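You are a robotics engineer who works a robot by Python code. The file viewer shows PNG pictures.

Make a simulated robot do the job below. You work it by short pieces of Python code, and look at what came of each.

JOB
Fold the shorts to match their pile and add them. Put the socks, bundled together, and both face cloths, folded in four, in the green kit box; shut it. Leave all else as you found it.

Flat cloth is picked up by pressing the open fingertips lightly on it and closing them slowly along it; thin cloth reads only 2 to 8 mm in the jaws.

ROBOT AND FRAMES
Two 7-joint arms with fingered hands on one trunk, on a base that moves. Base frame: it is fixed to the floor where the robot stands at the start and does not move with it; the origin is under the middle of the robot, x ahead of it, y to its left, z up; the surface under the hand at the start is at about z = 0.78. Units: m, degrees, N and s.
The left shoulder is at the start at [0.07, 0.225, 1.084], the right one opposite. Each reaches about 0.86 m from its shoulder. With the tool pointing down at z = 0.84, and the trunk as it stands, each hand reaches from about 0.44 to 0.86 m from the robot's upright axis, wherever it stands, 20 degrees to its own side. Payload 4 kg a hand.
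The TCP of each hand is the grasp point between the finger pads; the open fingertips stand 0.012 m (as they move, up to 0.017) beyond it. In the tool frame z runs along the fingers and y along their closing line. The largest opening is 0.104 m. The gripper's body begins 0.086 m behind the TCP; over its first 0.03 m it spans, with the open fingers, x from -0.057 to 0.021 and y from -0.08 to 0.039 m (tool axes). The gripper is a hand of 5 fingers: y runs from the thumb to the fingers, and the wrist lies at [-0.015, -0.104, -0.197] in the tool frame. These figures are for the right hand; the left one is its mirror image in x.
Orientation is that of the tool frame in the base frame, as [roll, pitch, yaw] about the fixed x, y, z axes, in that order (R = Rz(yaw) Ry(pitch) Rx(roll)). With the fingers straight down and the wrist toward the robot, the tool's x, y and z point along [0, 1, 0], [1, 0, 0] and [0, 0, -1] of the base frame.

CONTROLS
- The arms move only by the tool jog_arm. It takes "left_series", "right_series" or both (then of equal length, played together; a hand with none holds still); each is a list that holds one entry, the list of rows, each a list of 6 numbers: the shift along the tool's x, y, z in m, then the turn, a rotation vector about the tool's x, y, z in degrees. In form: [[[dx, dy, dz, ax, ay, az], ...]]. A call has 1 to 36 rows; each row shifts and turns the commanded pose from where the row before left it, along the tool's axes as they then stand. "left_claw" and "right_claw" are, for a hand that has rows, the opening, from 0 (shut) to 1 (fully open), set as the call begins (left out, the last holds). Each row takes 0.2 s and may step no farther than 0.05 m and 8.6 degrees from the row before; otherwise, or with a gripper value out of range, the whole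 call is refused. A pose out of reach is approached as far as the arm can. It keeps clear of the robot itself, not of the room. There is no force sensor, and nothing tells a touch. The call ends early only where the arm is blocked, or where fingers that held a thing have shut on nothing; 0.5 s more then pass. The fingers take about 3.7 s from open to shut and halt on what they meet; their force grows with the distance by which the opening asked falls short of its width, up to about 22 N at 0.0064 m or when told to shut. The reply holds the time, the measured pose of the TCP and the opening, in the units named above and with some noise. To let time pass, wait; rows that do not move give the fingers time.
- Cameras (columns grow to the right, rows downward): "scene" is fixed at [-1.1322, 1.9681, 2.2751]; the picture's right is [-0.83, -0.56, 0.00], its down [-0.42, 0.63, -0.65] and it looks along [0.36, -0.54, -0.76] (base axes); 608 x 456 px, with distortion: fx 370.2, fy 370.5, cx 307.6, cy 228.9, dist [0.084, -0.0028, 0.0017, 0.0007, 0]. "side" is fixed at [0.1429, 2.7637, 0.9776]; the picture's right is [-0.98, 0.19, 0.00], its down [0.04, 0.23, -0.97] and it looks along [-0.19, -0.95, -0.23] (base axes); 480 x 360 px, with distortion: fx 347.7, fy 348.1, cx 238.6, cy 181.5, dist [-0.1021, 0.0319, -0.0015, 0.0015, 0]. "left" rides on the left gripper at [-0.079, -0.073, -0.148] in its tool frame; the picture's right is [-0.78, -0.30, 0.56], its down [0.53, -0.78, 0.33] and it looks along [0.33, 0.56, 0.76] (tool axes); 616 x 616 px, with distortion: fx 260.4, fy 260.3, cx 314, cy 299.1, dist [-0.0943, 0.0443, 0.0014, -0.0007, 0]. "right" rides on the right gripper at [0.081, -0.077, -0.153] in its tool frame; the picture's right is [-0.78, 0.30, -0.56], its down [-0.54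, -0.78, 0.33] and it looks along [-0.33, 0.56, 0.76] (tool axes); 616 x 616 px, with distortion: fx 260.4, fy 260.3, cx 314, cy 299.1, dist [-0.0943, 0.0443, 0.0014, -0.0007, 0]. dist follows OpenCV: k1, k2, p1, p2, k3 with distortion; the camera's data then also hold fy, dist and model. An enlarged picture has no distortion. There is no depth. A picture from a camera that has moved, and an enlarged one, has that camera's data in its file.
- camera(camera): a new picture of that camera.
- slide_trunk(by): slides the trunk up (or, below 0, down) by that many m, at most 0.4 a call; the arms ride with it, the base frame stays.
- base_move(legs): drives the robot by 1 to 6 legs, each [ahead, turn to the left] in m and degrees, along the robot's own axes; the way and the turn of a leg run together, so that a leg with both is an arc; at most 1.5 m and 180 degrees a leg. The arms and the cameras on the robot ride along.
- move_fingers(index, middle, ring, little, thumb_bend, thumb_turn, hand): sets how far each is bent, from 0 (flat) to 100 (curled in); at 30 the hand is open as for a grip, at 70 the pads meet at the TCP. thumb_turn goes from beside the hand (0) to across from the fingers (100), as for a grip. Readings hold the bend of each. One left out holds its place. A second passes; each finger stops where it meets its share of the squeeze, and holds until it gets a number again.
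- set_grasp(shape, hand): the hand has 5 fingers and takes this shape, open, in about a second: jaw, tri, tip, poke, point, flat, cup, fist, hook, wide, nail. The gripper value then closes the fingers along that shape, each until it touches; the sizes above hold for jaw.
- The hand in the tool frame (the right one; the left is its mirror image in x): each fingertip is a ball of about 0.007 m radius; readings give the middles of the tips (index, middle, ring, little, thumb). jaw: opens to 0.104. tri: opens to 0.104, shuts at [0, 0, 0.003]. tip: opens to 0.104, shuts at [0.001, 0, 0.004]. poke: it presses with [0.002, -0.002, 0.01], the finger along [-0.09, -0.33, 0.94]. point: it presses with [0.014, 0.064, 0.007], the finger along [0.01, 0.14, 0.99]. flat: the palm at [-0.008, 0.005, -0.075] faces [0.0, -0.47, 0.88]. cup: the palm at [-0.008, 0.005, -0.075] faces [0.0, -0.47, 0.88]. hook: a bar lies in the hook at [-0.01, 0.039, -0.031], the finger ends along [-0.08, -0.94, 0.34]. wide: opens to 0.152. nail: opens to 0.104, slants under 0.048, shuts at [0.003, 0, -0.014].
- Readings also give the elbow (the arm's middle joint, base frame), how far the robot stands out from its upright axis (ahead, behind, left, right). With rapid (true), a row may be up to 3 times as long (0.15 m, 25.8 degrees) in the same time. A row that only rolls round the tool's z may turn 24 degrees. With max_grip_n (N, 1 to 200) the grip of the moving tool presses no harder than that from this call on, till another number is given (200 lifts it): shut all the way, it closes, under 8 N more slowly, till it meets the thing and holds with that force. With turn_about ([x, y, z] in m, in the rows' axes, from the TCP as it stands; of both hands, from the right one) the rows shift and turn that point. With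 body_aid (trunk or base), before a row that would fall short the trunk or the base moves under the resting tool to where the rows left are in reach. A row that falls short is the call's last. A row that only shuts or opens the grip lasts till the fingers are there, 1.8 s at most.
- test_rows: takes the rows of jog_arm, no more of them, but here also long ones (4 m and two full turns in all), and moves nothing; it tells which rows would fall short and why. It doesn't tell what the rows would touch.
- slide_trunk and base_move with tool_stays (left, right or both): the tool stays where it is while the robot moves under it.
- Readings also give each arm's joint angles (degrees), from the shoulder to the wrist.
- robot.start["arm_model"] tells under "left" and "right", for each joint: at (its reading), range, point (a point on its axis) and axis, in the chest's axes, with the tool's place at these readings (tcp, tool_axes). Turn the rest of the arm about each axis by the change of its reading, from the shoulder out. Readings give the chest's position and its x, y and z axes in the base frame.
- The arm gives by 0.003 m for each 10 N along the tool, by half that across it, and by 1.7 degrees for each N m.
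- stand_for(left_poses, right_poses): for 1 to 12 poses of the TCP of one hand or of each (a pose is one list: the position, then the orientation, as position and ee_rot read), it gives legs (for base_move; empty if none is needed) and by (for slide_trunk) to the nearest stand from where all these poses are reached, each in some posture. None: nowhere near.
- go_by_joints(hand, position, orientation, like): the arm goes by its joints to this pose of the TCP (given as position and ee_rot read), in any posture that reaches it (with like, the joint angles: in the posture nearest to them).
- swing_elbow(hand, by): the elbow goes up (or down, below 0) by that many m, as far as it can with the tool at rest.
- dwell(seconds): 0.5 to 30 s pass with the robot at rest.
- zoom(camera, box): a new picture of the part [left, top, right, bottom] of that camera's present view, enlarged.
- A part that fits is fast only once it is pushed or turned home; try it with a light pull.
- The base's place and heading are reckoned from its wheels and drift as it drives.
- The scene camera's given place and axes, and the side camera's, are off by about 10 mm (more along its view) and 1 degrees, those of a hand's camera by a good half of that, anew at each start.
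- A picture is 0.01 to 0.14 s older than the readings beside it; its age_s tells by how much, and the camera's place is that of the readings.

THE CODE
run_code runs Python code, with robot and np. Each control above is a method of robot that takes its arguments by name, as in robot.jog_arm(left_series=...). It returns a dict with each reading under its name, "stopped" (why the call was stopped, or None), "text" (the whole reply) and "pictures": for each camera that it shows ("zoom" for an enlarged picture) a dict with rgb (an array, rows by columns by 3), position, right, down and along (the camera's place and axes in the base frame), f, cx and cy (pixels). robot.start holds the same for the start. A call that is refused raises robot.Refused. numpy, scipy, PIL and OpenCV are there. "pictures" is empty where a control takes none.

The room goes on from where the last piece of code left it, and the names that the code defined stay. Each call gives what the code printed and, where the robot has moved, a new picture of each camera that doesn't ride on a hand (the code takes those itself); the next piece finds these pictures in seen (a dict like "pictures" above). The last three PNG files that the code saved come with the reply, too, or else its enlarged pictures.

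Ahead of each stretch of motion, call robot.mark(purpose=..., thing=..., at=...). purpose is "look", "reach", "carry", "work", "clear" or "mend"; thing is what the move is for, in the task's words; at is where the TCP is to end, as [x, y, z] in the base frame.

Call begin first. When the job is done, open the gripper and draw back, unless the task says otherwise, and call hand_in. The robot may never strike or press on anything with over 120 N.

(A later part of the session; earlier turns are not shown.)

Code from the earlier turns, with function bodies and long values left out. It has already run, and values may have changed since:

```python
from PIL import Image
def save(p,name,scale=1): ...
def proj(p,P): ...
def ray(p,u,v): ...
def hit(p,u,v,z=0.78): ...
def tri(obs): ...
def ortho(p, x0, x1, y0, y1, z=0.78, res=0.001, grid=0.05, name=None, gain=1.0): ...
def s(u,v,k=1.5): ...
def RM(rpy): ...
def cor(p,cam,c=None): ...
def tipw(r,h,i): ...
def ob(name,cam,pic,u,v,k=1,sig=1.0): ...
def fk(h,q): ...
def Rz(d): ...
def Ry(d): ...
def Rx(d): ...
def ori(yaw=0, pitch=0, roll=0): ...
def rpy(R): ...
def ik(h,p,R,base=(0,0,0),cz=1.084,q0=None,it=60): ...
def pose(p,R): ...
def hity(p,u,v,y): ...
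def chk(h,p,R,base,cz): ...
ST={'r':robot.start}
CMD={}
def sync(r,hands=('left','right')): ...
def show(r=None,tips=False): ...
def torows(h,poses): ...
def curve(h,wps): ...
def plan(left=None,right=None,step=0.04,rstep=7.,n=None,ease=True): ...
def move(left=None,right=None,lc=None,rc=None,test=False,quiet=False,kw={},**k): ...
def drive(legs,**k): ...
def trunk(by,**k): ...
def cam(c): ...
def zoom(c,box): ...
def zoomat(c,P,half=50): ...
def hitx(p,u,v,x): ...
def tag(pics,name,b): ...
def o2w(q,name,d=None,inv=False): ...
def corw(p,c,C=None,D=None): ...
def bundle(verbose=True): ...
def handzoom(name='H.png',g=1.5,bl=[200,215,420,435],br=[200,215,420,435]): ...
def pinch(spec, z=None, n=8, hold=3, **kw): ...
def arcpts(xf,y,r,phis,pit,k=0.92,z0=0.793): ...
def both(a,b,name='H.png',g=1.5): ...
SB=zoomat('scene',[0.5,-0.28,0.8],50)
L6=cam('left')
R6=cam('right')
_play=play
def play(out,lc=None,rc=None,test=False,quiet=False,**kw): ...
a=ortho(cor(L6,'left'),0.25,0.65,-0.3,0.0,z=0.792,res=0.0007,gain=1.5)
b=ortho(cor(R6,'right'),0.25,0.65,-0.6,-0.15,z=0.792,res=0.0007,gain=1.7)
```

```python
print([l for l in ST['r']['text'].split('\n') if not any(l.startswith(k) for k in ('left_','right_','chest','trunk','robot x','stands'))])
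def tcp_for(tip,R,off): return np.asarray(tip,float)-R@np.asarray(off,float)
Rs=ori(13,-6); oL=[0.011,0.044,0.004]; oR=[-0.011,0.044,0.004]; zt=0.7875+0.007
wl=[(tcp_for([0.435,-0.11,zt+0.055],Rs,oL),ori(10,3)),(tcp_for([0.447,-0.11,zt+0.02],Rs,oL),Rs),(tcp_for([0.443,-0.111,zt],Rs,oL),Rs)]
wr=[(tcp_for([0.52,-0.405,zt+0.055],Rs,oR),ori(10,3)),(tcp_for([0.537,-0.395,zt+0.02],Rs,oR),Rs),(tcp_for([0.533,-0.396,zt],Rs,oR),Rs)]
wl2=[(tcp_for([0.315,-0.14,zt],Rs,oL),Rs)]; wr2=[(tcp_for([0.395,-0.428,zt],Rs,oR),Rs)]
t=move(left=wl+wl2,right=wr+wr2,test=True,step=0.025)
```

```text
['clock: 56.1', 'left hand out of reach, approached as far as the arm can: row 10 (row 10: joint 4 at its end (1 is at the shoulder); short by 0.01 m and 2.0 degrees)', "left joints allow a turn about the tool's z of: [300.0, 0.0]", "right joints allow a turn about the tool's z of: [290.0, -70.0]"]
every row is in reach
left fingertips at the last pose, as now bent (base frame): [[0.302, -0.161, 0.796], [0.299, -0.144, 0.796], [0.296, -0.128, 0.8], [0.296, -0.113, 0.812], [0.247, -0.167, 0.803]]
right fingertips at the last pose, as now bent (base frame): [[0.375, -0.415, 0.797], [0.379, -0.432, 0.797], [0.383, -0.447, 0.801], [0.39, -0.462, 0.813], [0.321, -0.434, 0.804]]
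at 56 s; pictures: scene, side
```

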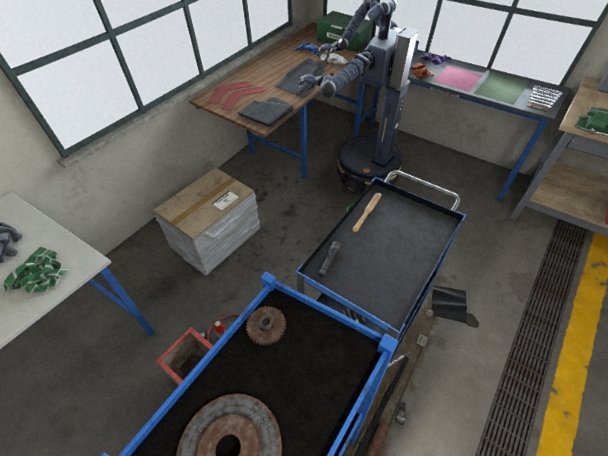

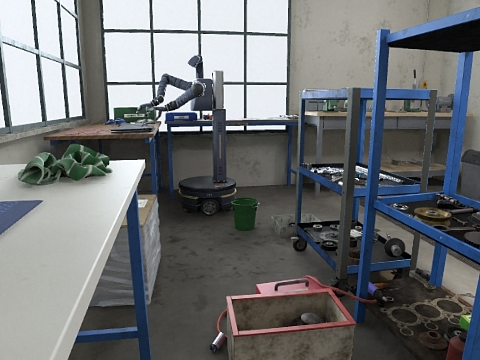

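```python
robot.mark(purpose='mend',thing='turned-back seam of the shorts',at=list(map(float,wl2[0][0])))
r=move(left=wl,right=wr,lc=0.7,rc=0.7,step=0.02)
L6=cam('left');R6=cam('right')
dev=[np.array(r[h+'_position'])-CMD[h][0] for h in ('left','right')]
if max(np.abs(d).max() for d in dev)<0.002:
    r=move(left=wl2,right=wr2,step=0.014)
SB=zoomat('scene',[0.5,-0.28,0.8],50); save(SB,'z1.png',1.7)
both(L6,R6,'H0.png')
L6=cam('left');R6=cam('right'); both(L6,R6)
```

```text
t 58.4 stopped None base [-0.1301, -0.3756, -1.6] chest z 1.0834
  left [0.4032, -0.132, 0.8031] [-174.1, -0.3, 103.0] w 0.072 dev [-0.  -0.5  0. ] q [44.3, 49.9, -46.0, 114.4, 38.6, -91.5, 60.3]
  right [0.4878, -0.3951, 0.8031] [-173.9, -0.3, 103.0] w 0.0732 dev [-0.5 -0.1  0. ] q [99.7, 13.4, -118.0, 80.8, -105.5, 48.5, -115.9]
t 61.2 stopped None base [-0.13, -0.3756, -1.6] chest z 1.0835
  left [0.2747, -0.1615, 0.8043] [-173.9, 0.0, 103.0] w 0.072 dev [-0.5 -1.   1.2] q [35.1, 56.4, -46.9, 140.2, 35.9, -101.0, 76.5]
  right [0.3502, -0.427, 0.804] [-174.0, -0.3, 103.0] w 0.0735 dev [-0.1  0.   0.9] q [104.7, 25.3, -120.2, 115.7, -123.0, 57.5, -90.3]
at 61 s; pictures: scene, side, z1.png, H0.png, H.png
```

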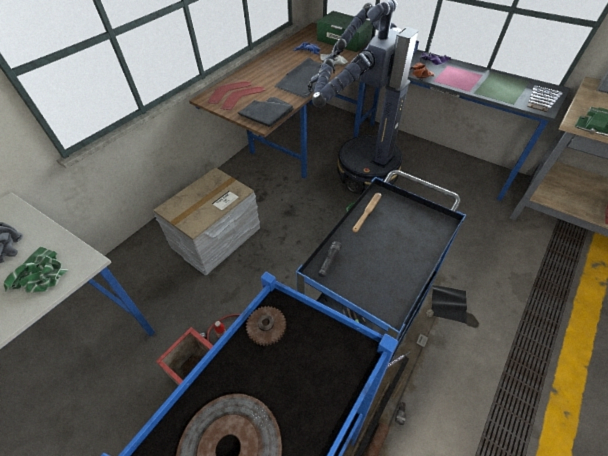

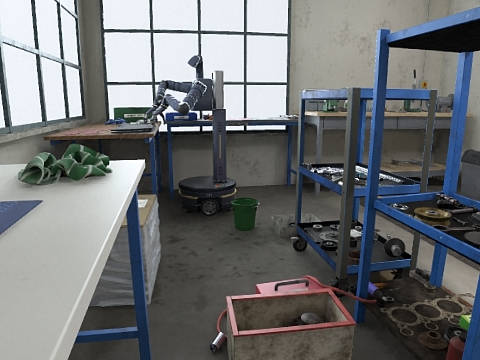

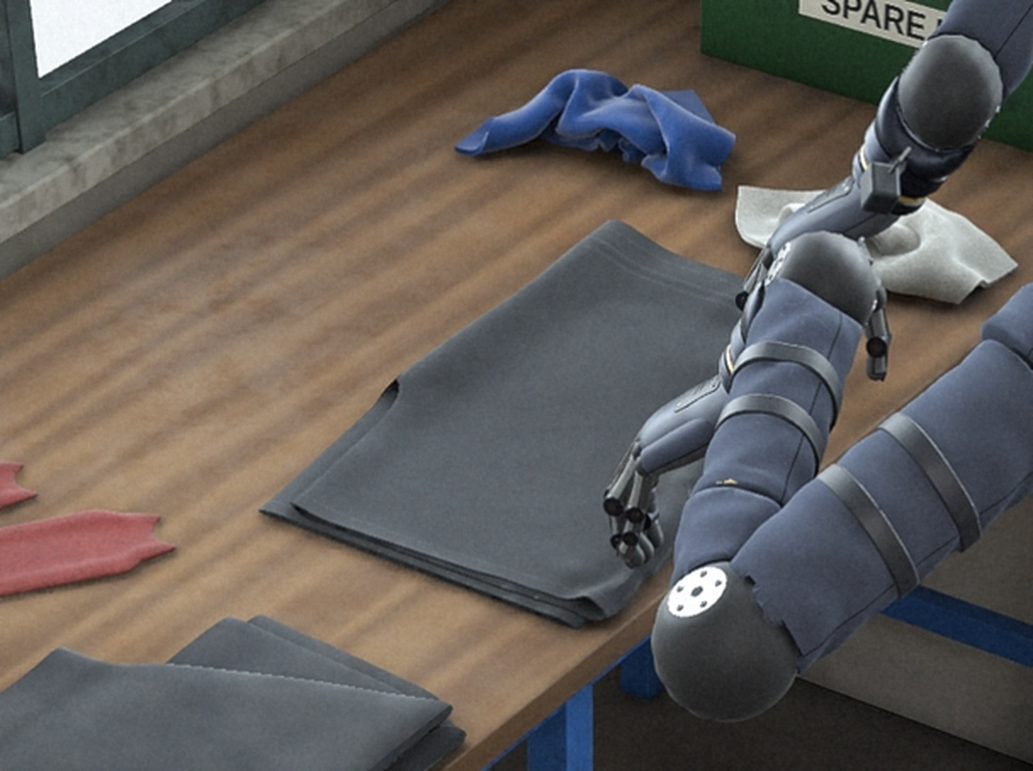

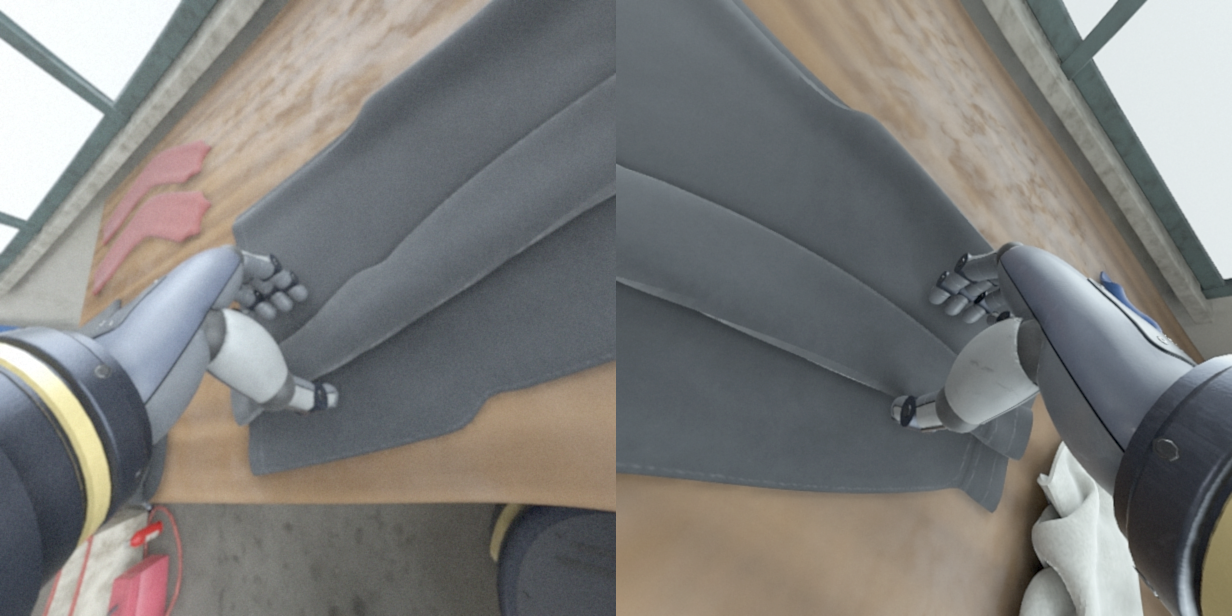

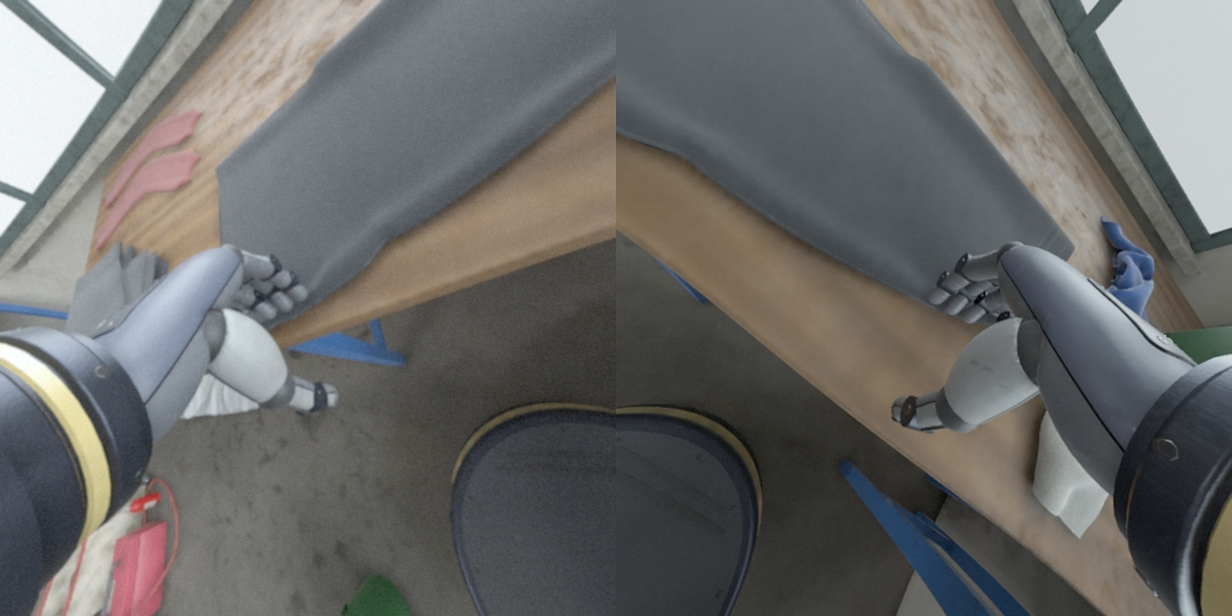

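```python
QL=[60,45,-55,100,50,-80,45]; QRa=[80,48,-57,107,-119,94,-130]; QRb=[80,48,-57,107,61,-94,50]
def chk(h,p,R,base,cz,q0=None):
    q,e,m,P=ik(h,p,R,base,cz,q0=q0)
    return '%s e%.3f m%3.0f %s'%(h[0],e,m,np.round(q).astype(int))
for b in [(-0.07,-0.1),(-0.05,-0.2)]:
  for cz in (1.084,1.2):
    for hd in (-15,-30,-45):
        B=(*b,hd)
        print('pick',B,cz,chk('left',[.58,-.245,.797],ori(-90),B,cz),'|',chk('right',[.36,-.245,.797],ori(-90),B,cz,QRa),'|',chk('right',[.36,-.245,.797],ori(-90),B,cz,QRb))
    for hd in (25,40,55):
        B=(*b,hd)
        print('place',B,cz,chk('left',[.32,.35,.84],ori(0,30),B,cz),'|',chk('right',[.32,.13,.84],ori(0,30),B,cz,QRa),'|',chk('right',[.32,.13,.84],ori(0,30),B,cz,QRb))
```

```text
pick (-0.07, -0.1, -15) 1.084 l e0.000 m 35 [ 70  12 -61  50  86 -68 -48] | r e0.000 m 19 [ 102   -1 -119   96  -88   96  -13] | r e0.000 m  5 [ 100    0 -117   96   90  -99  167]
pick (-0.07, -0.1, -30) 1.084 l e0.000 m 49 [ 61  38 -56  73  86 -66 -37] | r e0.000 m  6 [  98  -17 -114   81  -93   99  -24] | r e0.000 m  8 [  94  -15 -110   81   82 -103  156]
pick (-0.07, -0.1, -45) 1.084 l e0.000 m 55 [ 48  64 -48  88  92 -60 -33] | r e0.132 m  2 [  85  -21 -103   68 -112  109  -38] | r e0.125 m  2 [  81  -21  -99   68   61 -112  140]
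place (-0.07, -0.1, 25) 1.084 l e0.000 m 23 [ 32  72 -49 121  26 -25  48] | r e0.000 m  3 [ 109  -20 -125  107 -116  104  -26] | r e0.000 m  2 [ 101  -15 -120  107   55 -113  148]
place (-0.07, -0.1, 40) 1.084 l e0.000 m 35 [ 47  48 -58 109  42 -32  23] | r e0.000 m 11 [ 114  -12 -132  118 -107  103  -13] | r e0.000 m  3 [ 107   -6 -127  118   67 -112  163]
place (-0.07, -0.1, 55) 1.084 l e0.000 m 49 [ 56  27 -66  95  53 -32   9] | r e0.000 m  7 [ 116   -2 -140  129 -101  103   -1] | r e0.042 m  2 [ 107    7 -132  129   73 -113  170]
pick (-0.07, -0.1, -15) 1.2 l e0.000 m 28 [ 62   5 -59  33  85 -60 -63] | r e0.000 m 19 [  83   -1 -120   86 -104   96  -12] | r e0.000 m  5 [  70    4 -103   86   59 -110  162]
pick (-0.07, -0.1, -30) 1.2 l e0.000 m 56 [ 52  33 -56  62  84 -57 -48] | r e0.000 m  6 [  77  -17 -116   71 -112   99  -26] | r e0.000 m  3 [  63  -13  -98   71   45 -112  146]
pick (-0.07, -0.1, -45) 1.2 l e0.000 m 66 [ 39  57 -50  78  91 -49 -43] | r e0.151 m  2 [  63  -21 -105   58 -134  105  -43] | r e0.136 m  2 [  51  -21  -90   57   22 -111  127]
place (-0.07, -0.1, 25) 1.2 l e0.000 m 36 [ 18  62 -47 108   2 -16  58] | r e0.000 m  3 [  86  -20 -133   96 -134  109  -27] | r e0.000 m 14 [  9  -9 -60  95 -64 -94  72]
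place (-0.07, -0.1, 40) 1.2 l e0.000 m 47 [ 39  44 -64  97  29 -17  27] | r e0.000 m  7 [  91  -11 -139  106 -122  108  -12] | r e0.000 m 17 [ -1  -6 -46 106 -72 -92  70]
place (-0.07, -0.1, 55) 1.2 l e0.000 m 48 [ 53  25 -79  83  50 -14   9] | r e0.000 m  2 [  93   -1 -145  116 -115  108    2] | r e0.000 m 19 [ -9  -4 -33 115 -76 -93  70]
pick (-0.05, -0.2, -15) 1.084 l e0.000 m 45 [ 64  30 -59  71  89 -70 -45] | r e0.000 m  7 [ 100  -16 -115   86  -82  100   -7] | r e0.013 m  2 [ 102  -16 -117   86  100  -98  170]
pick (-0.05, -0.2, -30) 1.084 l e0.000 m 49 [ 53  55 -52  87  92 -66 -39] | r e0.098 m  2 [  88  -21 -105   74 -100  111  -19] | r e0.091 m  2 [  85  -21 -103   74   77 -113  160]
pick (-0.05, -0.2, -45) 1.084 l e0.000 m 46 [ 36  83 -47  98 107 -50 -42] | r e0.274 m  2 [  81  -21 -102   69 -111  113  -27] | r e0.270 m  2 [  80  -21 -101   69   67 -113  152]
place (-0.05, -0.2, 25) 1.084 l e0.000 m 37 [ 41  81 -59 107  74  -9   4] | r e0.061 m  2 [  92  -21 -114   84 -133  113  -47] | r e0.038 m  2 [  89  -21 -112   83   43 -113  131]
place (-0.05, -0.2, 40) 1.084 l e0.000 m 48 [ 50  53 -57  96  78 -25 -11] | r e0.000 m  5 [ 107  -18 -127   95 -110  106  -29] | r e0.000 m  2 [ 100  -14 -122   95   62 -113  148]
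place (-0.05, -0.2, 55) 1.084 l e0.000 m 52 [ 57  29 -58  80  82 -33 -25] | r e0.000 m 11 [ 111   -6 -134  108 -102  104  -17] | r e0.000 m  4 [ 107   -2 -130  108   74 -111  162]
pick (-0.05, -0.2, -15) 1.2 l e0.000 m 48 [ 55  25 -59  59  86 -62 -57] | r e0.000 m  7 [  79  -16 -117   77 -101  101   -8] | r e0.000 m  3 [  68  -12 -105   77   64 -112  168]
pick (-0.05, -0.2, -30) 1.2 l e0.000 m 59 [ 43  49 -53  77  90 -56 -50] | r e0.108 m  2 [  65  -21 -107   63 -122  110  -24] | r e0.081 m  2 [  59  -21 -100   62   46 -113  151]
pick (-0.05, -0.2, -45) 1.2 l e0.000 m 55 [ 25  74 -47  89 105 -41 -51] | r e0.283 m  2 [  54  -21 -104   58 -140  113  -37] | r e0.244 m  2 [  42  -21  -93   56   18 -113  133]
place (-0.05, -0.2, 25) 1.2 l e0.000 m 49 [ 29  70 -58  95  31   2  37] | r e0.067 m  2 [  70  -21 -119   71 -152  111  -50] | r e0.000 m  2 [  28  -21  -73   70  -47 -103   87]
place (-0.05, -0.2, 40) 1.2 l e0.000 m 47 [  67   50 -100   84   57    6   19] | r e0.000 m  5 [  84  -18 -131   83 -127  109  -29] | r e0.000 m  9 [  16  -14  -54   83  -64 -101   79]
place (-0.05, -0.2, 55) 1.2 l e0.000 m 46 [ 47  23 -57  67  95 -27 -50] | r e0.000 m  7 [  90   -6 -137   96 -116  108  -14] | r e0.000 m 13 [   7  -10  -38   96  -73 -100   74]
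at 61 s; pictures: none, as the robot has not moved
```

```python
def basepose():
    r=ST['r']; c=np.array(r['chest position']); a=np.array(r['chest axes'])
    return np.array([c[0],c[1],np.degrees(np.arctan2(a[0][1],a[0][0]))])
def rebase(p,R,Bfrom,Bto):
    # pose held relative to base Bfrom -> same relative pose at base Bto
    Q=Rz(Bto[2]-Bfrom[2]); return Q@(np.asarray(p)-[Bfrom[0],Bfrom[1],0])+[Bto[0],Bto[1],0], Q@R
Bn=basepose(); Bp=(-0.055,-0.07,-15); print(Bn)
pl,Rl=rebase([0.575,-0.235,0.93],ori(-90),Bp,Bn); pr,Rr=rebase([0.355,-0.235,0.93],ori(-80),Bp,Bn); print(pl,pr)
wl=[(CMD['left'][0]+[0.0,0,0.04],None),([0.42,-0.20,0.91],ori(-20)),(pl,Rl)]
wr=[(CMD['right'][0]+[0.0,0,0.04],None),([0.34,-0.44,0.91],ori(-20)),(pr,Rr)]
t=move(left=wl,right=wr,test=True)
# the pick and the laying, tested relative to the base
for nm,B,L_,R_ in [('pick',Bp,([.575,-.245,.797],ori(-90)),([.355,-.245,.797],ori(-80)))]:
    move(left=wl+[rebase(*L_,B,Bn)],right=wr+[rebase(*R_,B,Bn)],test=True)
```

```text
[-0.1312 -0.3739 -1.6389]
[ 0.5199 -0.3888  0.93  ] [ 0.3058 -0.4397  0.93  ]
every row is in reach
left fingertips at the last pose, as now bent (base frame): [[0.523, -0.434, 0.927], [0.54, -0.431, 0.926], [0.555, -0.427, 0.93], [0.57, -0.423, 0.943], [0.509, -0.347, 0.927]]
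right fingertips at the last pose, as now bent (base frame): [[0.328, -0.477, 0.927], [0.313, -0.485, 0.927], [0.298, -0.491, 0.931], [0.285, -0.497, 0.944], [0.288, -0.4, 0.928]]
every row is in reach
left fingertips at the last pose, as now bent (base frame): [[0.525, -0.443, 0.794], [0.542, -0.44, 0.793], [0.558, -0.437, 0.797], [0.572, -0.432, 0.81], [0.511, -0.356, 0.794]]
right fingertips at the last pose, as now bent (base frame): [[0.33, -0.486, 0.794], [0.315, -0.494, 0.794], [0.3, -0.501, 0.798], [0.287, -0.507, 0.811], [0.29, -0.409, 0.795]]
at 61 s; pictures: scene, side
```

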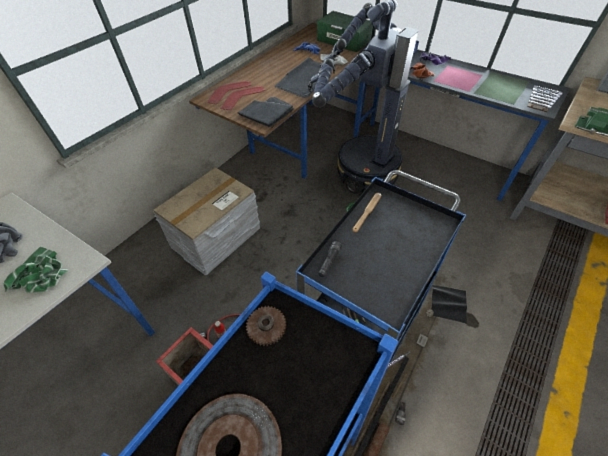

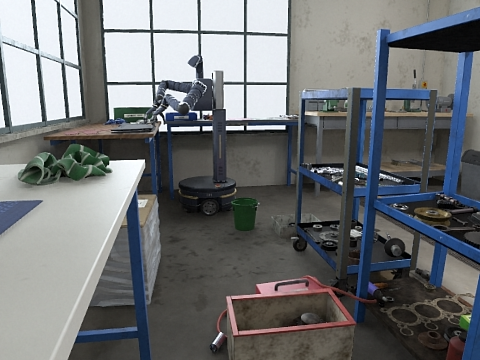

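```python
def testseq(left=None,right=None):
    a={}
    for h,w in (('left',left),('right',right)):
        if w: a[h+'_series']=[torows(h,w)]
    t=robot.test_rows(**a)['text']; return '\n'.join(l for l in t.split('\n') if 'fingertips' not in l)
for hd,dz in [(42,0.12),(50,0.12),(42,0.0),(50,0.2)]:
    Bq=(-0.055,-0.07,hd)
    def W(p,R,B,dz=0): return rebase(np.array(p)-[0,0,dz],R,B,Bn)
    Ls=[(np.array(w[0]),w[1] if w[1] is not None else CMD['left'][1]) for w in wl]+[W([.575,-.245,.797],ori(-90),Bp),W([.575,-.245,1.10],ori(-90,10),Bp,dz),W([.57,.355,1.10],ori(0,15),Bq,dz),W([.44,.355,.97],ori(0,22),Bq,dz),W([.315,.355,.84],ori(0,30),Bq,dz),W([.29,.355,.9],ori(0,20),Bq,dz)]
    Rs_=[(np.array(w[0]),w[1] if w[1] is not None else CMD['right'][1]) for w in wr]+[W([.355,-.245,.797],ori(-80),Bp),W([.355,-.245,1.10],ori(-80,10),Bp,dz),W([.57,.135,1.10],ori(10,15),Bq,dz),W([.44,.135,.97],ori(10,22),Bq,dz),W([.315,.135,.84],ori(10,30),Bq,dz),W([.29,.135,.9],ori(10,20),Bq,dz)]
    print(hd,dz,testseq(Ls,Rs_))
```

```text
42 0.12 every row is in reach
50 0.12 left hand would fall short: row 6 (row 6: the arm is stretched; short by 0.019 m and 2.0 degrees; another posture of the arm reaches the last pose; with body_aid the robot looks for a place from which the rows are in reach)
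42 0.0 every row is in reach
50 0.2 left hand would fall short: row 6 (row 6: the arm would meet the robot's body; short by 0.014 m and 2.0 degrees; another posture of the arm reaches the last pose; with body_aid the robot looks for a place from which the rows are in reach)
at 61 s; pictures: scene, side
```

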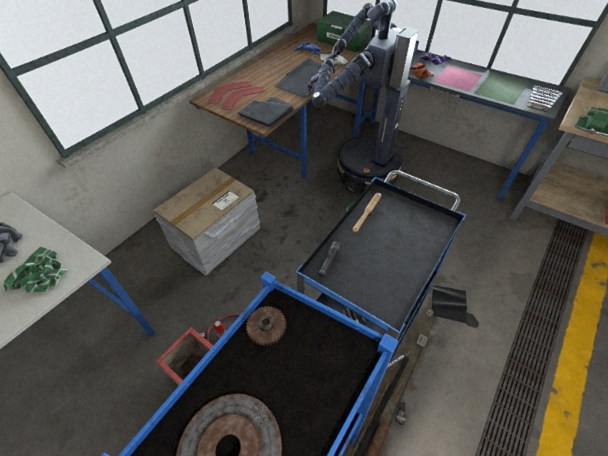

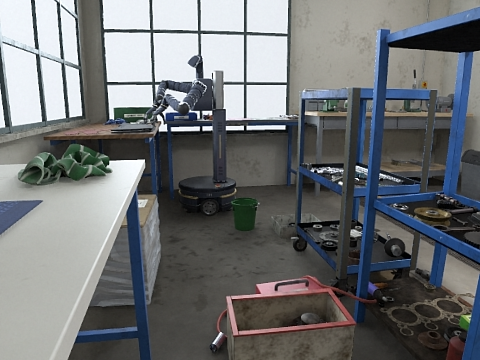

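```python
robot.mark(purpose='clear',thing='shorts',at=list(map(float,pl)))
r=move(left=wl,right=wr,lc=0.55,rc=0.55)
SB=zoomat('scene',[0.5,-0.28,0.8],50); save(SB,'z1.png',1.7)
L7=cam('left');R7=cam('right'); both(L7,R7)
ortho(cor(SB,'scene'),0.22,0.75,-0.65,0.1,z=0.787,res=0.0007,gain=1.5,name='oS.png');
```

```text
t 64.9 stopped None base [-0.1301, -0.3756, -1.6] chest z 1.0843
  left [0.519, -0.3902, 0.9308] [-179.9, 0.1, 13.2] w 0.057 dev [-0.9 -1.4  0.8] q [76.3, 9.0, -48.6, 56.6, 77.6, -83.3, -36.5]
  right [0.3062, -0.4405, 0.931] [-179.8, 0.1, 23.2] w 0.057 dev [ 0.4 -0.8  1. ] q [118.4, 8.8, -110.0, 108.2, -81.2, 102.2, -23.8]
at 65 s; pictures: scene, side, z1.png, H.png, oS.png
```

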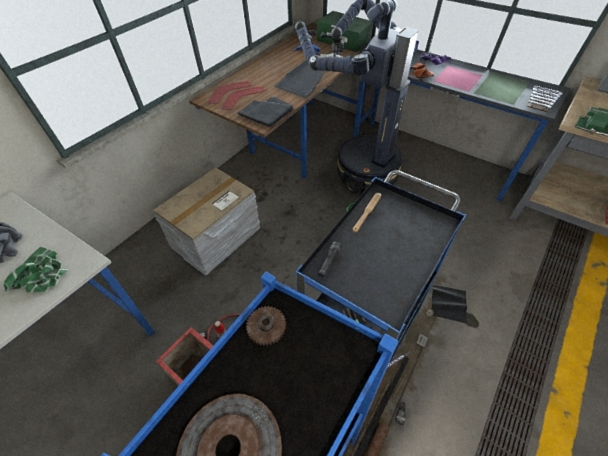

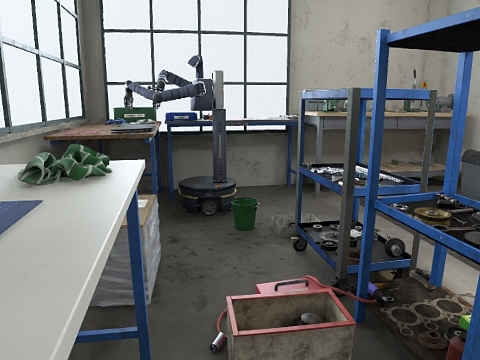

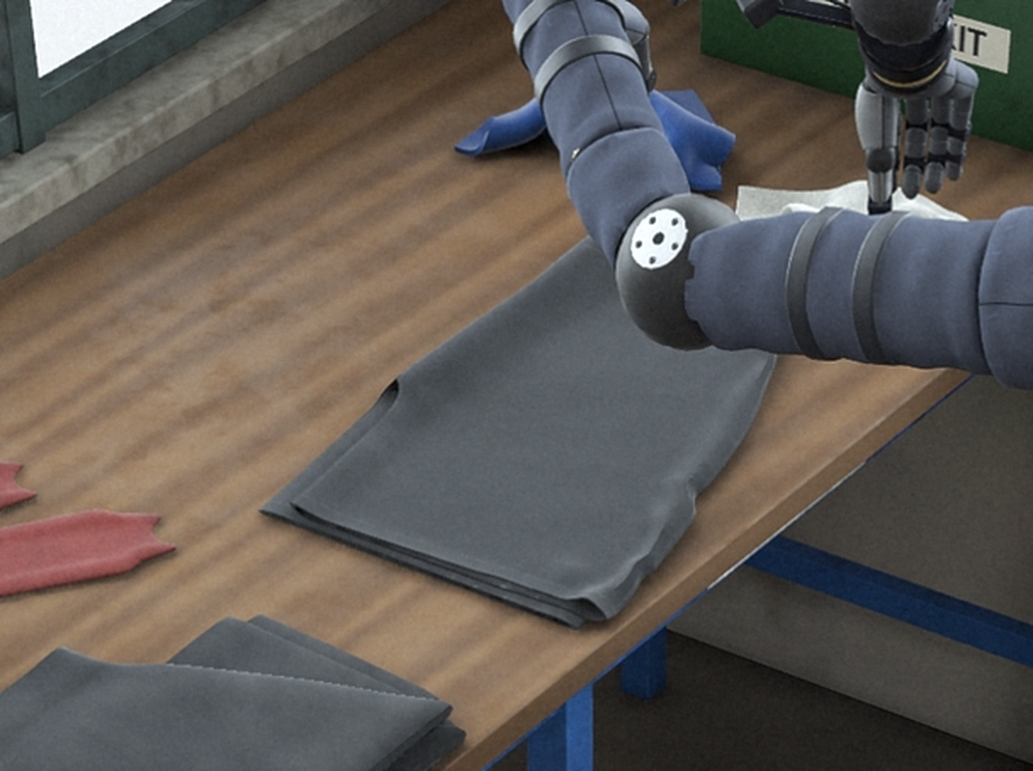

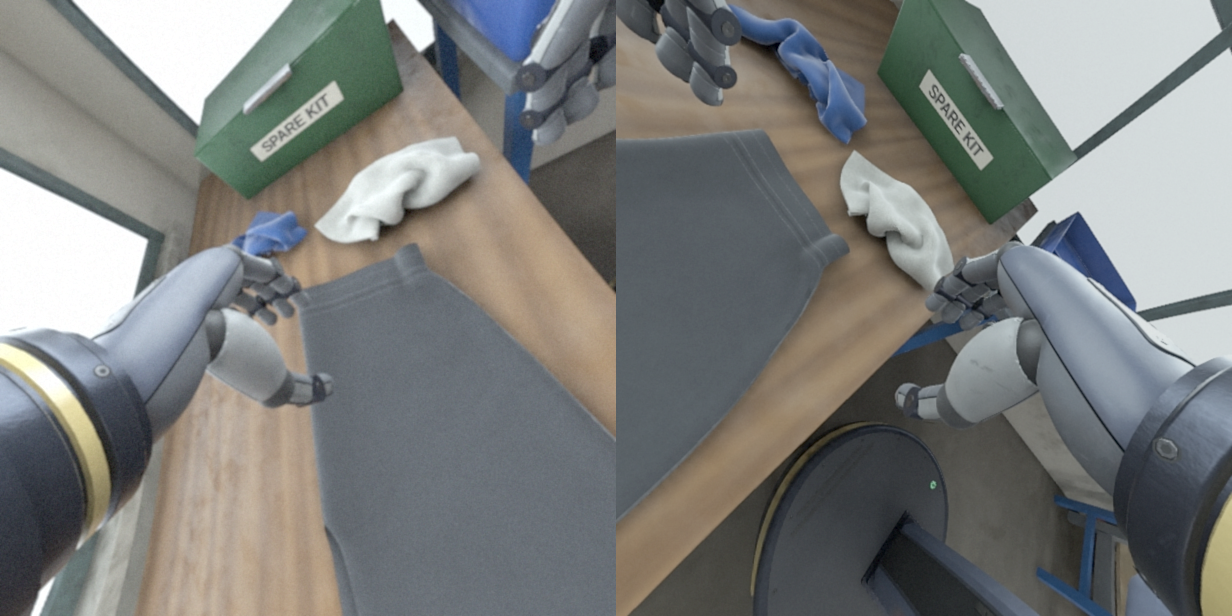

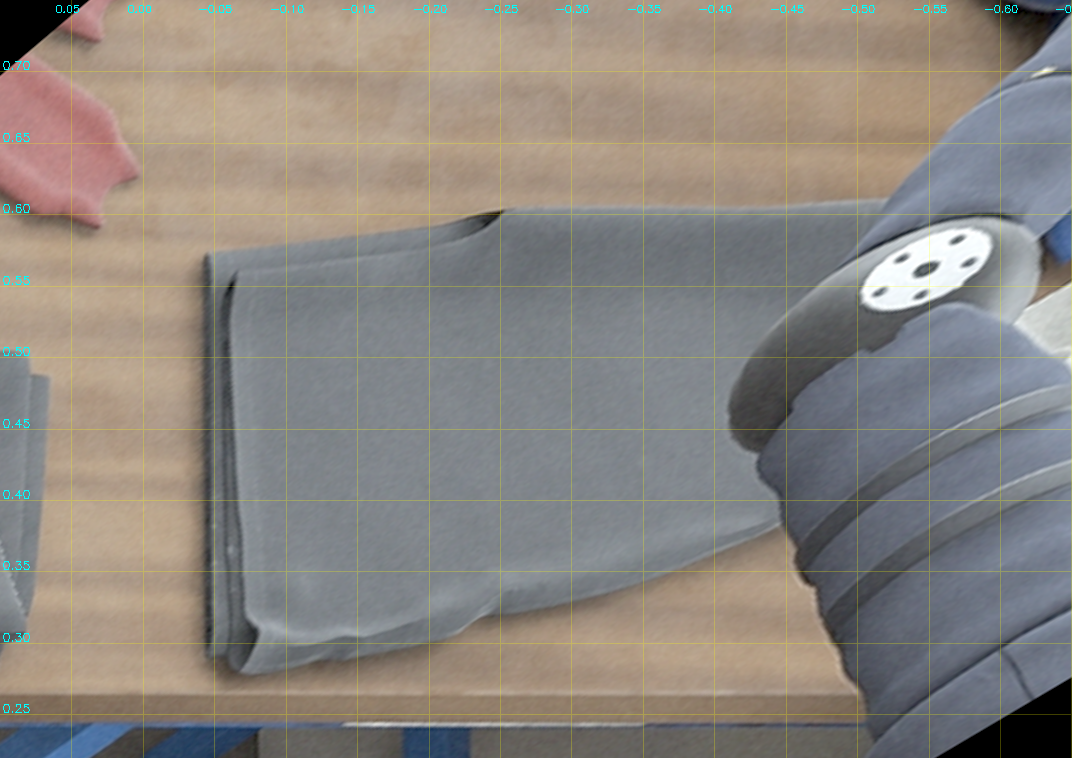

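```python
a=zoom('left',[340,200,480,340])['rgb'];b=zoom('right',[140,180,280,320])['rgb']
im=np.hstack([a,b]).astype(float); Image.fromarray((255*(im/255)**(1/1.6)).astype('uint8')).save('H.png')
save(zoomat('side',[0.45,-0.4,0.8],30),'z2.png',2)
```

```text
at 65 s; pictures: H.png, z2.png
```

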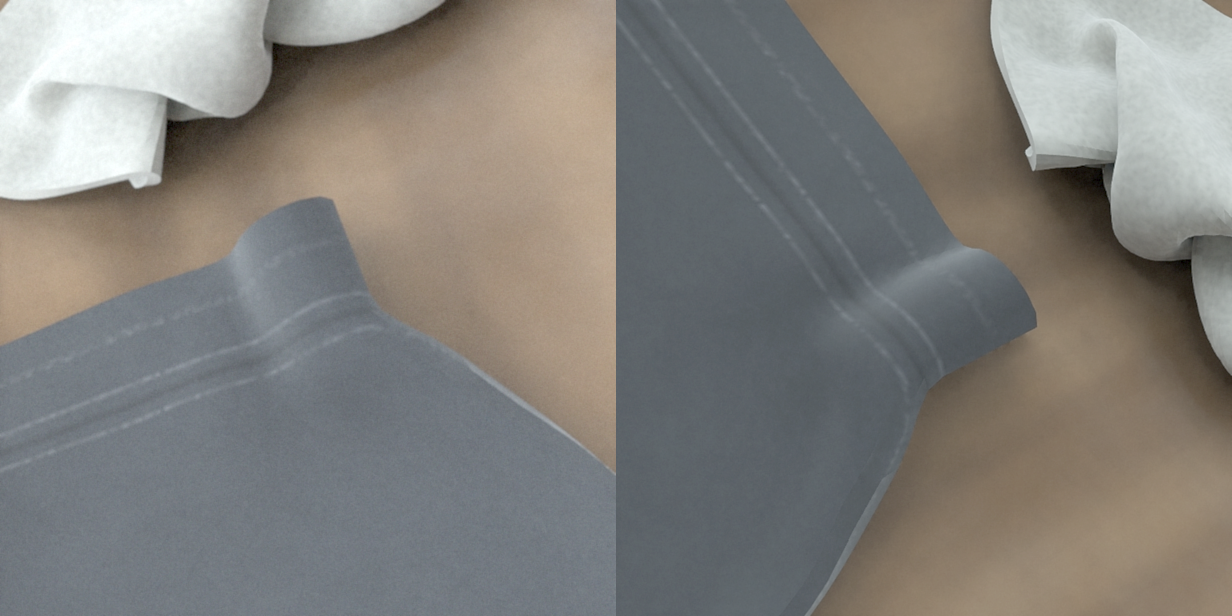

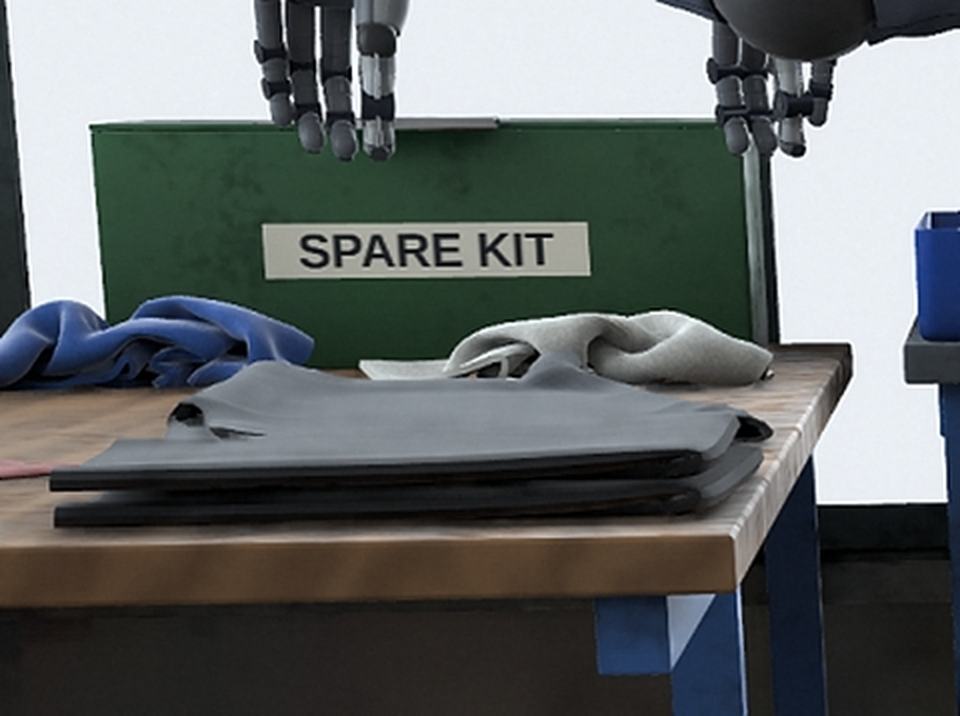

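```python
def legs_to(x,y,hd,back=False):
    b=basepose(); a=np.degrees(np.arctan2(y-b[1],x-b[0])); d=np.hypot(x-b[0],y-b[1])
    if back: a+=180; d=-d
    w=lambda t:float((t+180)%360-180)
    return [[0,w(a-b[2])],[float(d),0],[0,w(hd-a)]]
lg=legs_to(*Bp); print(lg)
robot.mark(purpose='reach',thing='shorts',at=[0.575,-0.235,0.93])
r=drive(lg)
L8=cam('left');R8=cam('right'); both(L8,R8)
a=ortho(cor(L8,'left'),0.25,0.7,-0.6,0.05,z=0.787,res=0.0007,gain=1.5,name='oL.png')
b=ortho(cor(R8,'right'),0.25,0.7,-0.6,0.05,z=0.787,res=0.0007,gain=1.7,name='oR.png')
```

```text
[[0, 77.5715962566598], [0.3135015948922748, 0], [0, -90.93272833948616]]
t 74.0 stopped None base [-0.0519, -0.0701, -13.0] chest z 1.0843
  left [0.5886, -0.2118, 0.9308] [-179.8, 0.2, 2.1] w 0.057 dev [0. 0. 0.] q [76.3, 8.9, -48.5, 56.7, 77.4, -83.4, -36.3]
  right [0.3705, -0.2201, 0.9313] [-179.8, 0.1, 12.1] w 0.057 dev [0. 0. 0.] q [118.4, 8.9, -109.9, 108.1, -81.3, 102.3, -24.0]
at 74 s; pictures: scene, side, H.png, oL.png, oR.png
```

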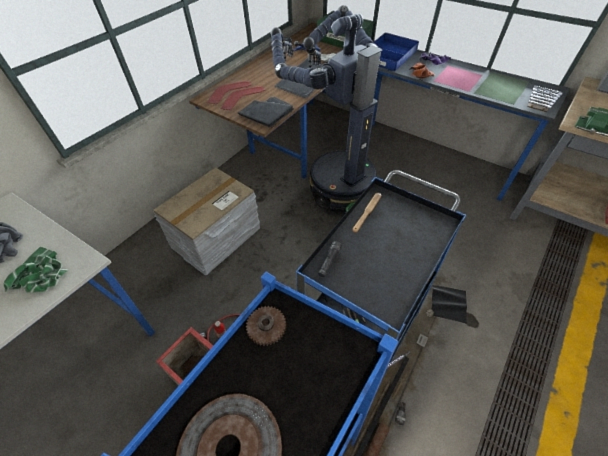

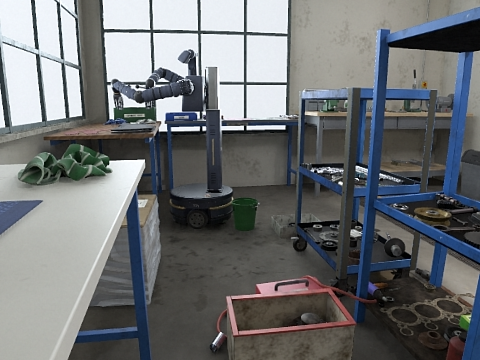

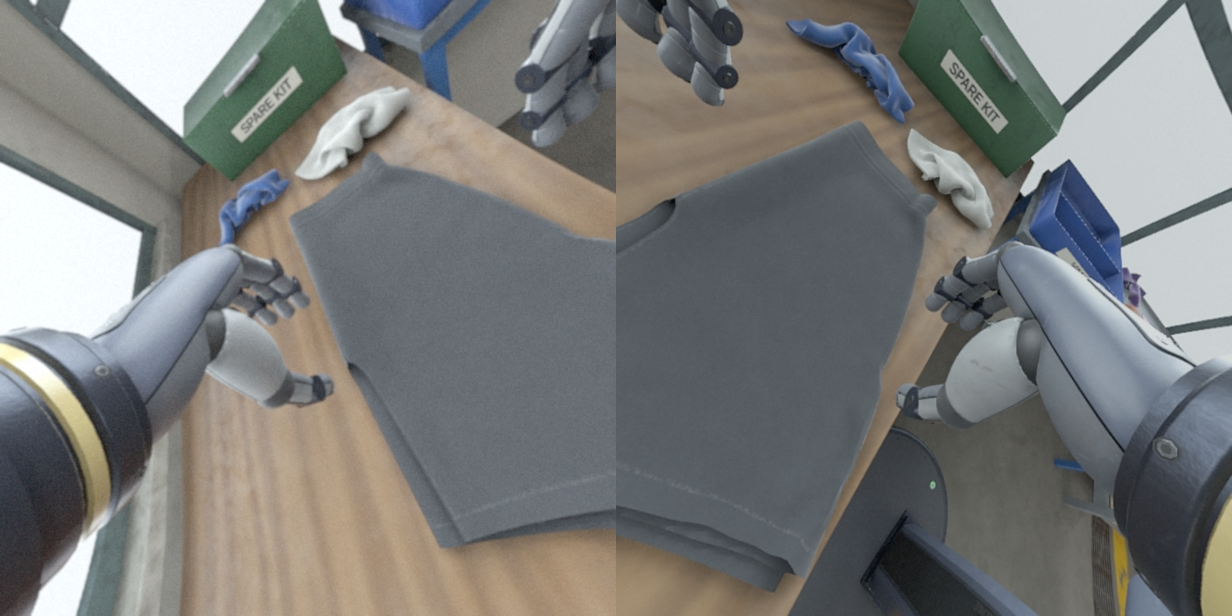

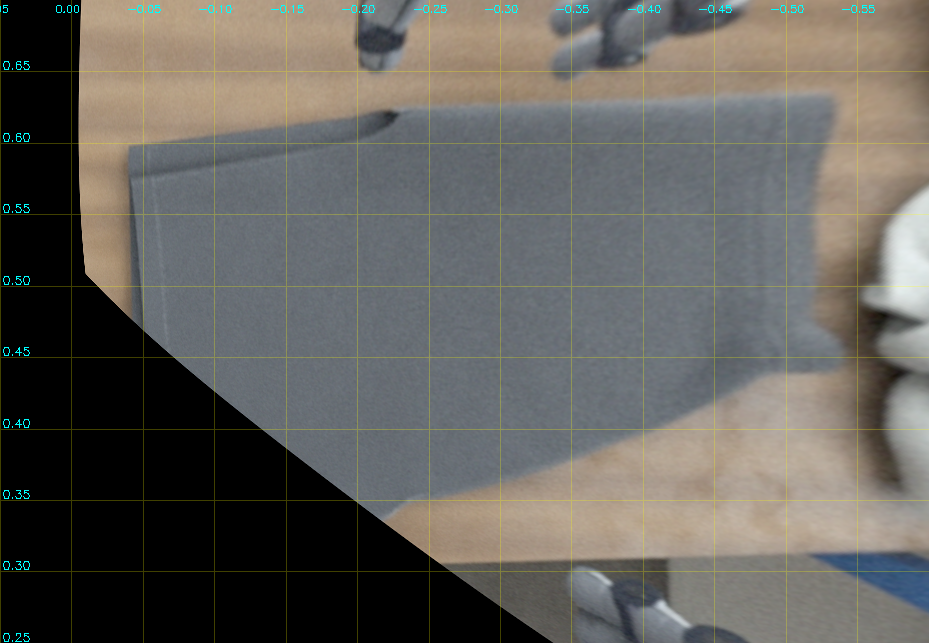

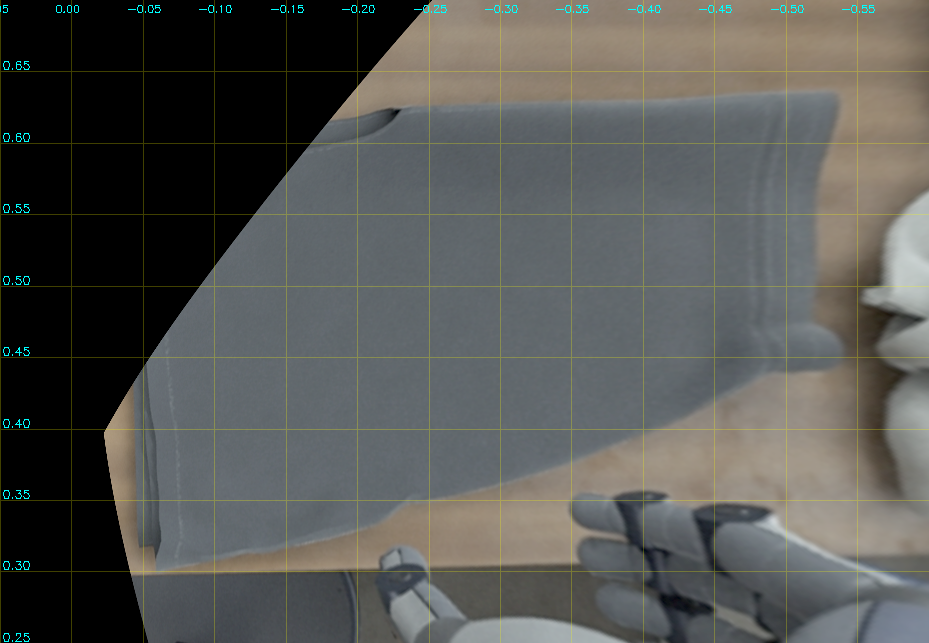

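```python
pl=np.array([0.590,-0.247,0.795]); pr=np.array([0.378,-0.253,0.795])
robot.mark(purpose='reach',thing='shorts',at=pl.tolist())
up=lambda p,d:np.asarray(p,float)+[0,0,d]
r=move(left=[(up(pl,0.04),ori(-88.5)),(up(pl,0.008),None)],right=[(up(pr,0.04),ori(-79)),(up(pr,0.008),None)],step=0.025,quiet=True)
r=move(left=[(pl,None)],right=[(pr,None)],n=3,quiet=True)
show(tips=True); handzoom(bl=[150,150,550,550],br=[66,150,466,550])
```

```text
t 76.9 stopped None base [-0.0519, -0.0701, -13.0] chest z 1.0844
  left [0.5896, -0.2476, 0.7973] [179.5, -0.2, 1.4] w 0.0573 dev [-0.4 -0.6  2.3] q [66.5, 2.7, -50.5, 46.4, 73.0, -70.9, -46.5]
     [48.0, 48.0, 48.0, 48.0, 48.0, 100.0] [[-0.0062, 0.0364, 0.004], [0.0113, 0.0355, 0.0034], [0.0271, 0.0359, 0.0004], [0.0428, 0.0388, -0.0119], [0.0007, -0.0368, 0.0028]]
  right [0.377, -0.2523, 0.7958] [-179.9, 0.2, 11.2] w 0.057 dev [-1.   0.7  0.8] q [104.3, 9.0, -121.8, 107.4, -96.4, 93.1, -18.1]
     [48.0, 48.0, 48.0, 48.0, 48.0, 100.0] [[0.0064, 0.0361, 0.0041], [-0.0105, 0.0351, 0.0037], [-0.0271, 0.0368, 0.0005], [-0.042, 0.0347, -0.0099], [-0.0003, -0.0361, 0.0032]]
at 77 s; pictures: scene, side, H.png
```

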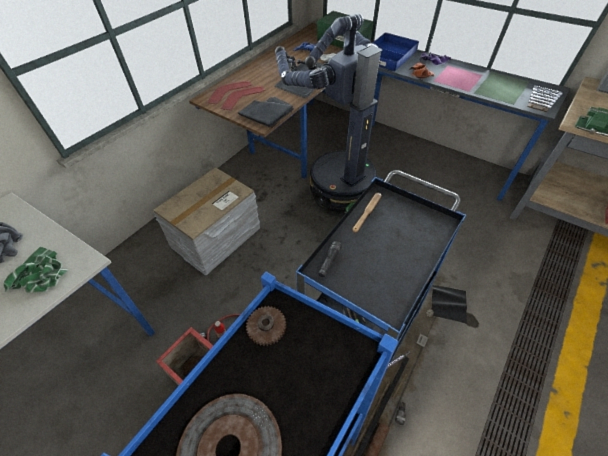

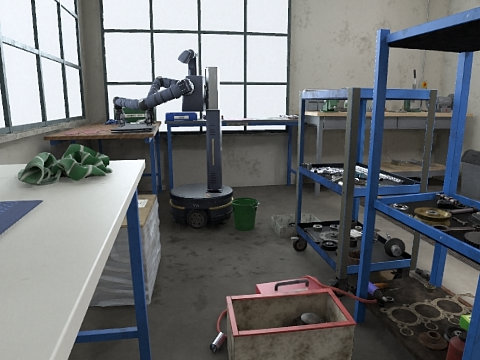

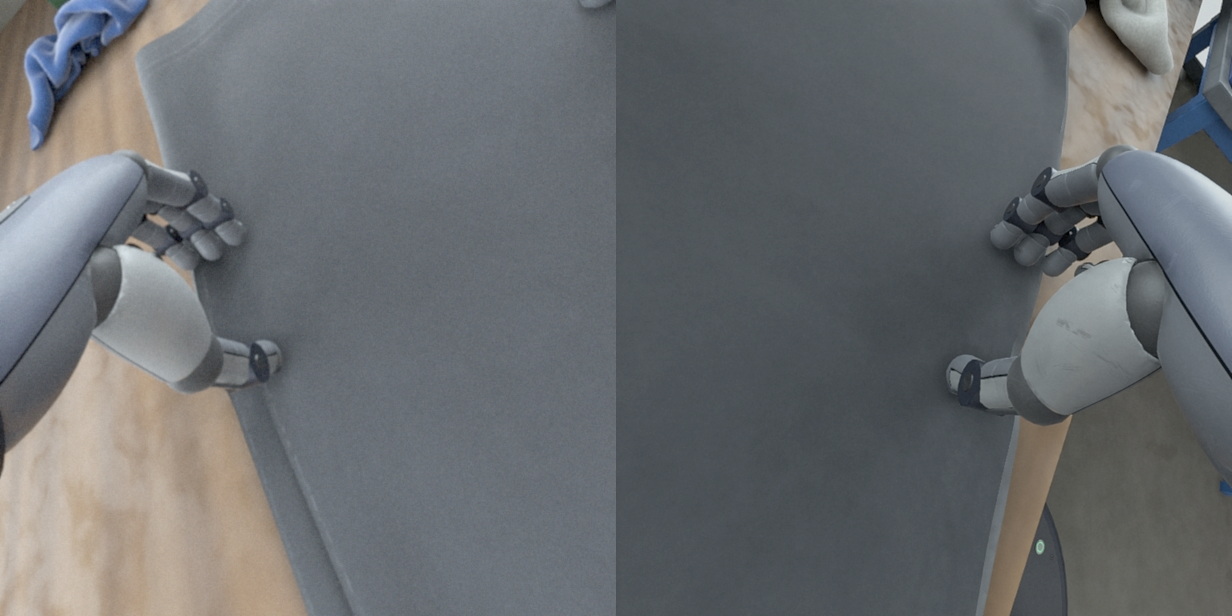

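```python
robot.mark(purpose='work',thing='shorts',at=[0.59,-0.247,0.86])
r=pinch({'left':0,'right':0},z={'left':0.7945,'right':0.7932},n=8,hold=5)
show(tips=True); handzoom('H0.png',bl=[150,150,550,550],br=[66,150,466,550])
r=move(left=[([0.59,-0.247,0.86],None)],right=[([0.378,-0.253,0.86],None)],step=0.014,quiet=True)
show(tips=True); L9=cam('left');R9=cam('right'); both(L9,R9)
save(zoomat('side',[0.45,-0.25,0.83],35),'z2.png',2)
```

```text
t 80.0 stopped None base [-0.0519, -0.0701, -13.0] chest z 1.0843
  left [0.5894, -0.2467, 0.7976] [179.7, -0.1, 1.6] w 0.0 dev [-0.6  0.3  3.1] q [66.6, 2.7, -50.6, 46.4, 72.8, -70.9, -46.2]
     [67.0, 71.0, 72.0, 72.0, 67.0, 100.0] [[-0.005, 0.0049, 0.0055], [0.0126, 0.0034, 0.0024], [0.0275, 0.0001, 0.0003], [0.0428, 0.0022, -0.0117], [-0.0016, -0.0113, 0.0027]]
  right [0.3774, -0.2517, 0.7953] [-180.0, 0.0, 11.1] w 0.0024 dev [-0.6  1.3  2.1] q [104.2, 8.9, -121.9, 107.4, -96.6, 93.0, -17.8]
     [70.0, 71.0, 71.0, 46.0, 64.0, 100.0] [[0.0058, 0.0046, 0.004], [-0.0098, 0.0028, 0.003], [-0.0281, -0.0006, 0.0014], [-0.0429, 0.0414, -0.0119], [0.0002, -0.0149, 0.0029]]
t 81.9 stopped None base [-0.0519, -0.0701, -13.0] chest z 1.085
  left [0.59, -0.2469, 0.8599] [179.7, 0.0, 1.6] w 0.0 dev [ 0.   0.1 -0.1] q [71.2, 3.4, -49.0, 49.7, 73.3, -76.5, -41.6]
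     [68.0, 71.0, 72.0, 72.0, 68.0, 100.0] [[-0.0067, 0.0051, 0.0051], [0.0125, 0.0019, 0.0038], [0.0275, 0.0001, 0.0003], [0.0428, 0.0022, -0.0117], [-0.0026, -0.0111, 0.0029]]
  right [0.3781, -0.2527, 0.8604] [-180.0, 0.1, 11.2] w 0.0003 dev [0.1 0.3 0.4] q [111.7, 11.2, -117.4, 109.7, -90.0, 96.7, -21.5]
     [70.0, 71.0, 71.0, 45.0, 65.0, 100.0] [[0.0059, 0.0035, 0.005], [-0.0098, 0.0028, 0.003], [-0.0281, -0.0006, 0.0014], [-0.0429, 0.0414, -0.0119], [0.0005, -0.0138, 0.0032]]
at 82 s; pictures: scene, side, H0.png, H.png, z2.png
```

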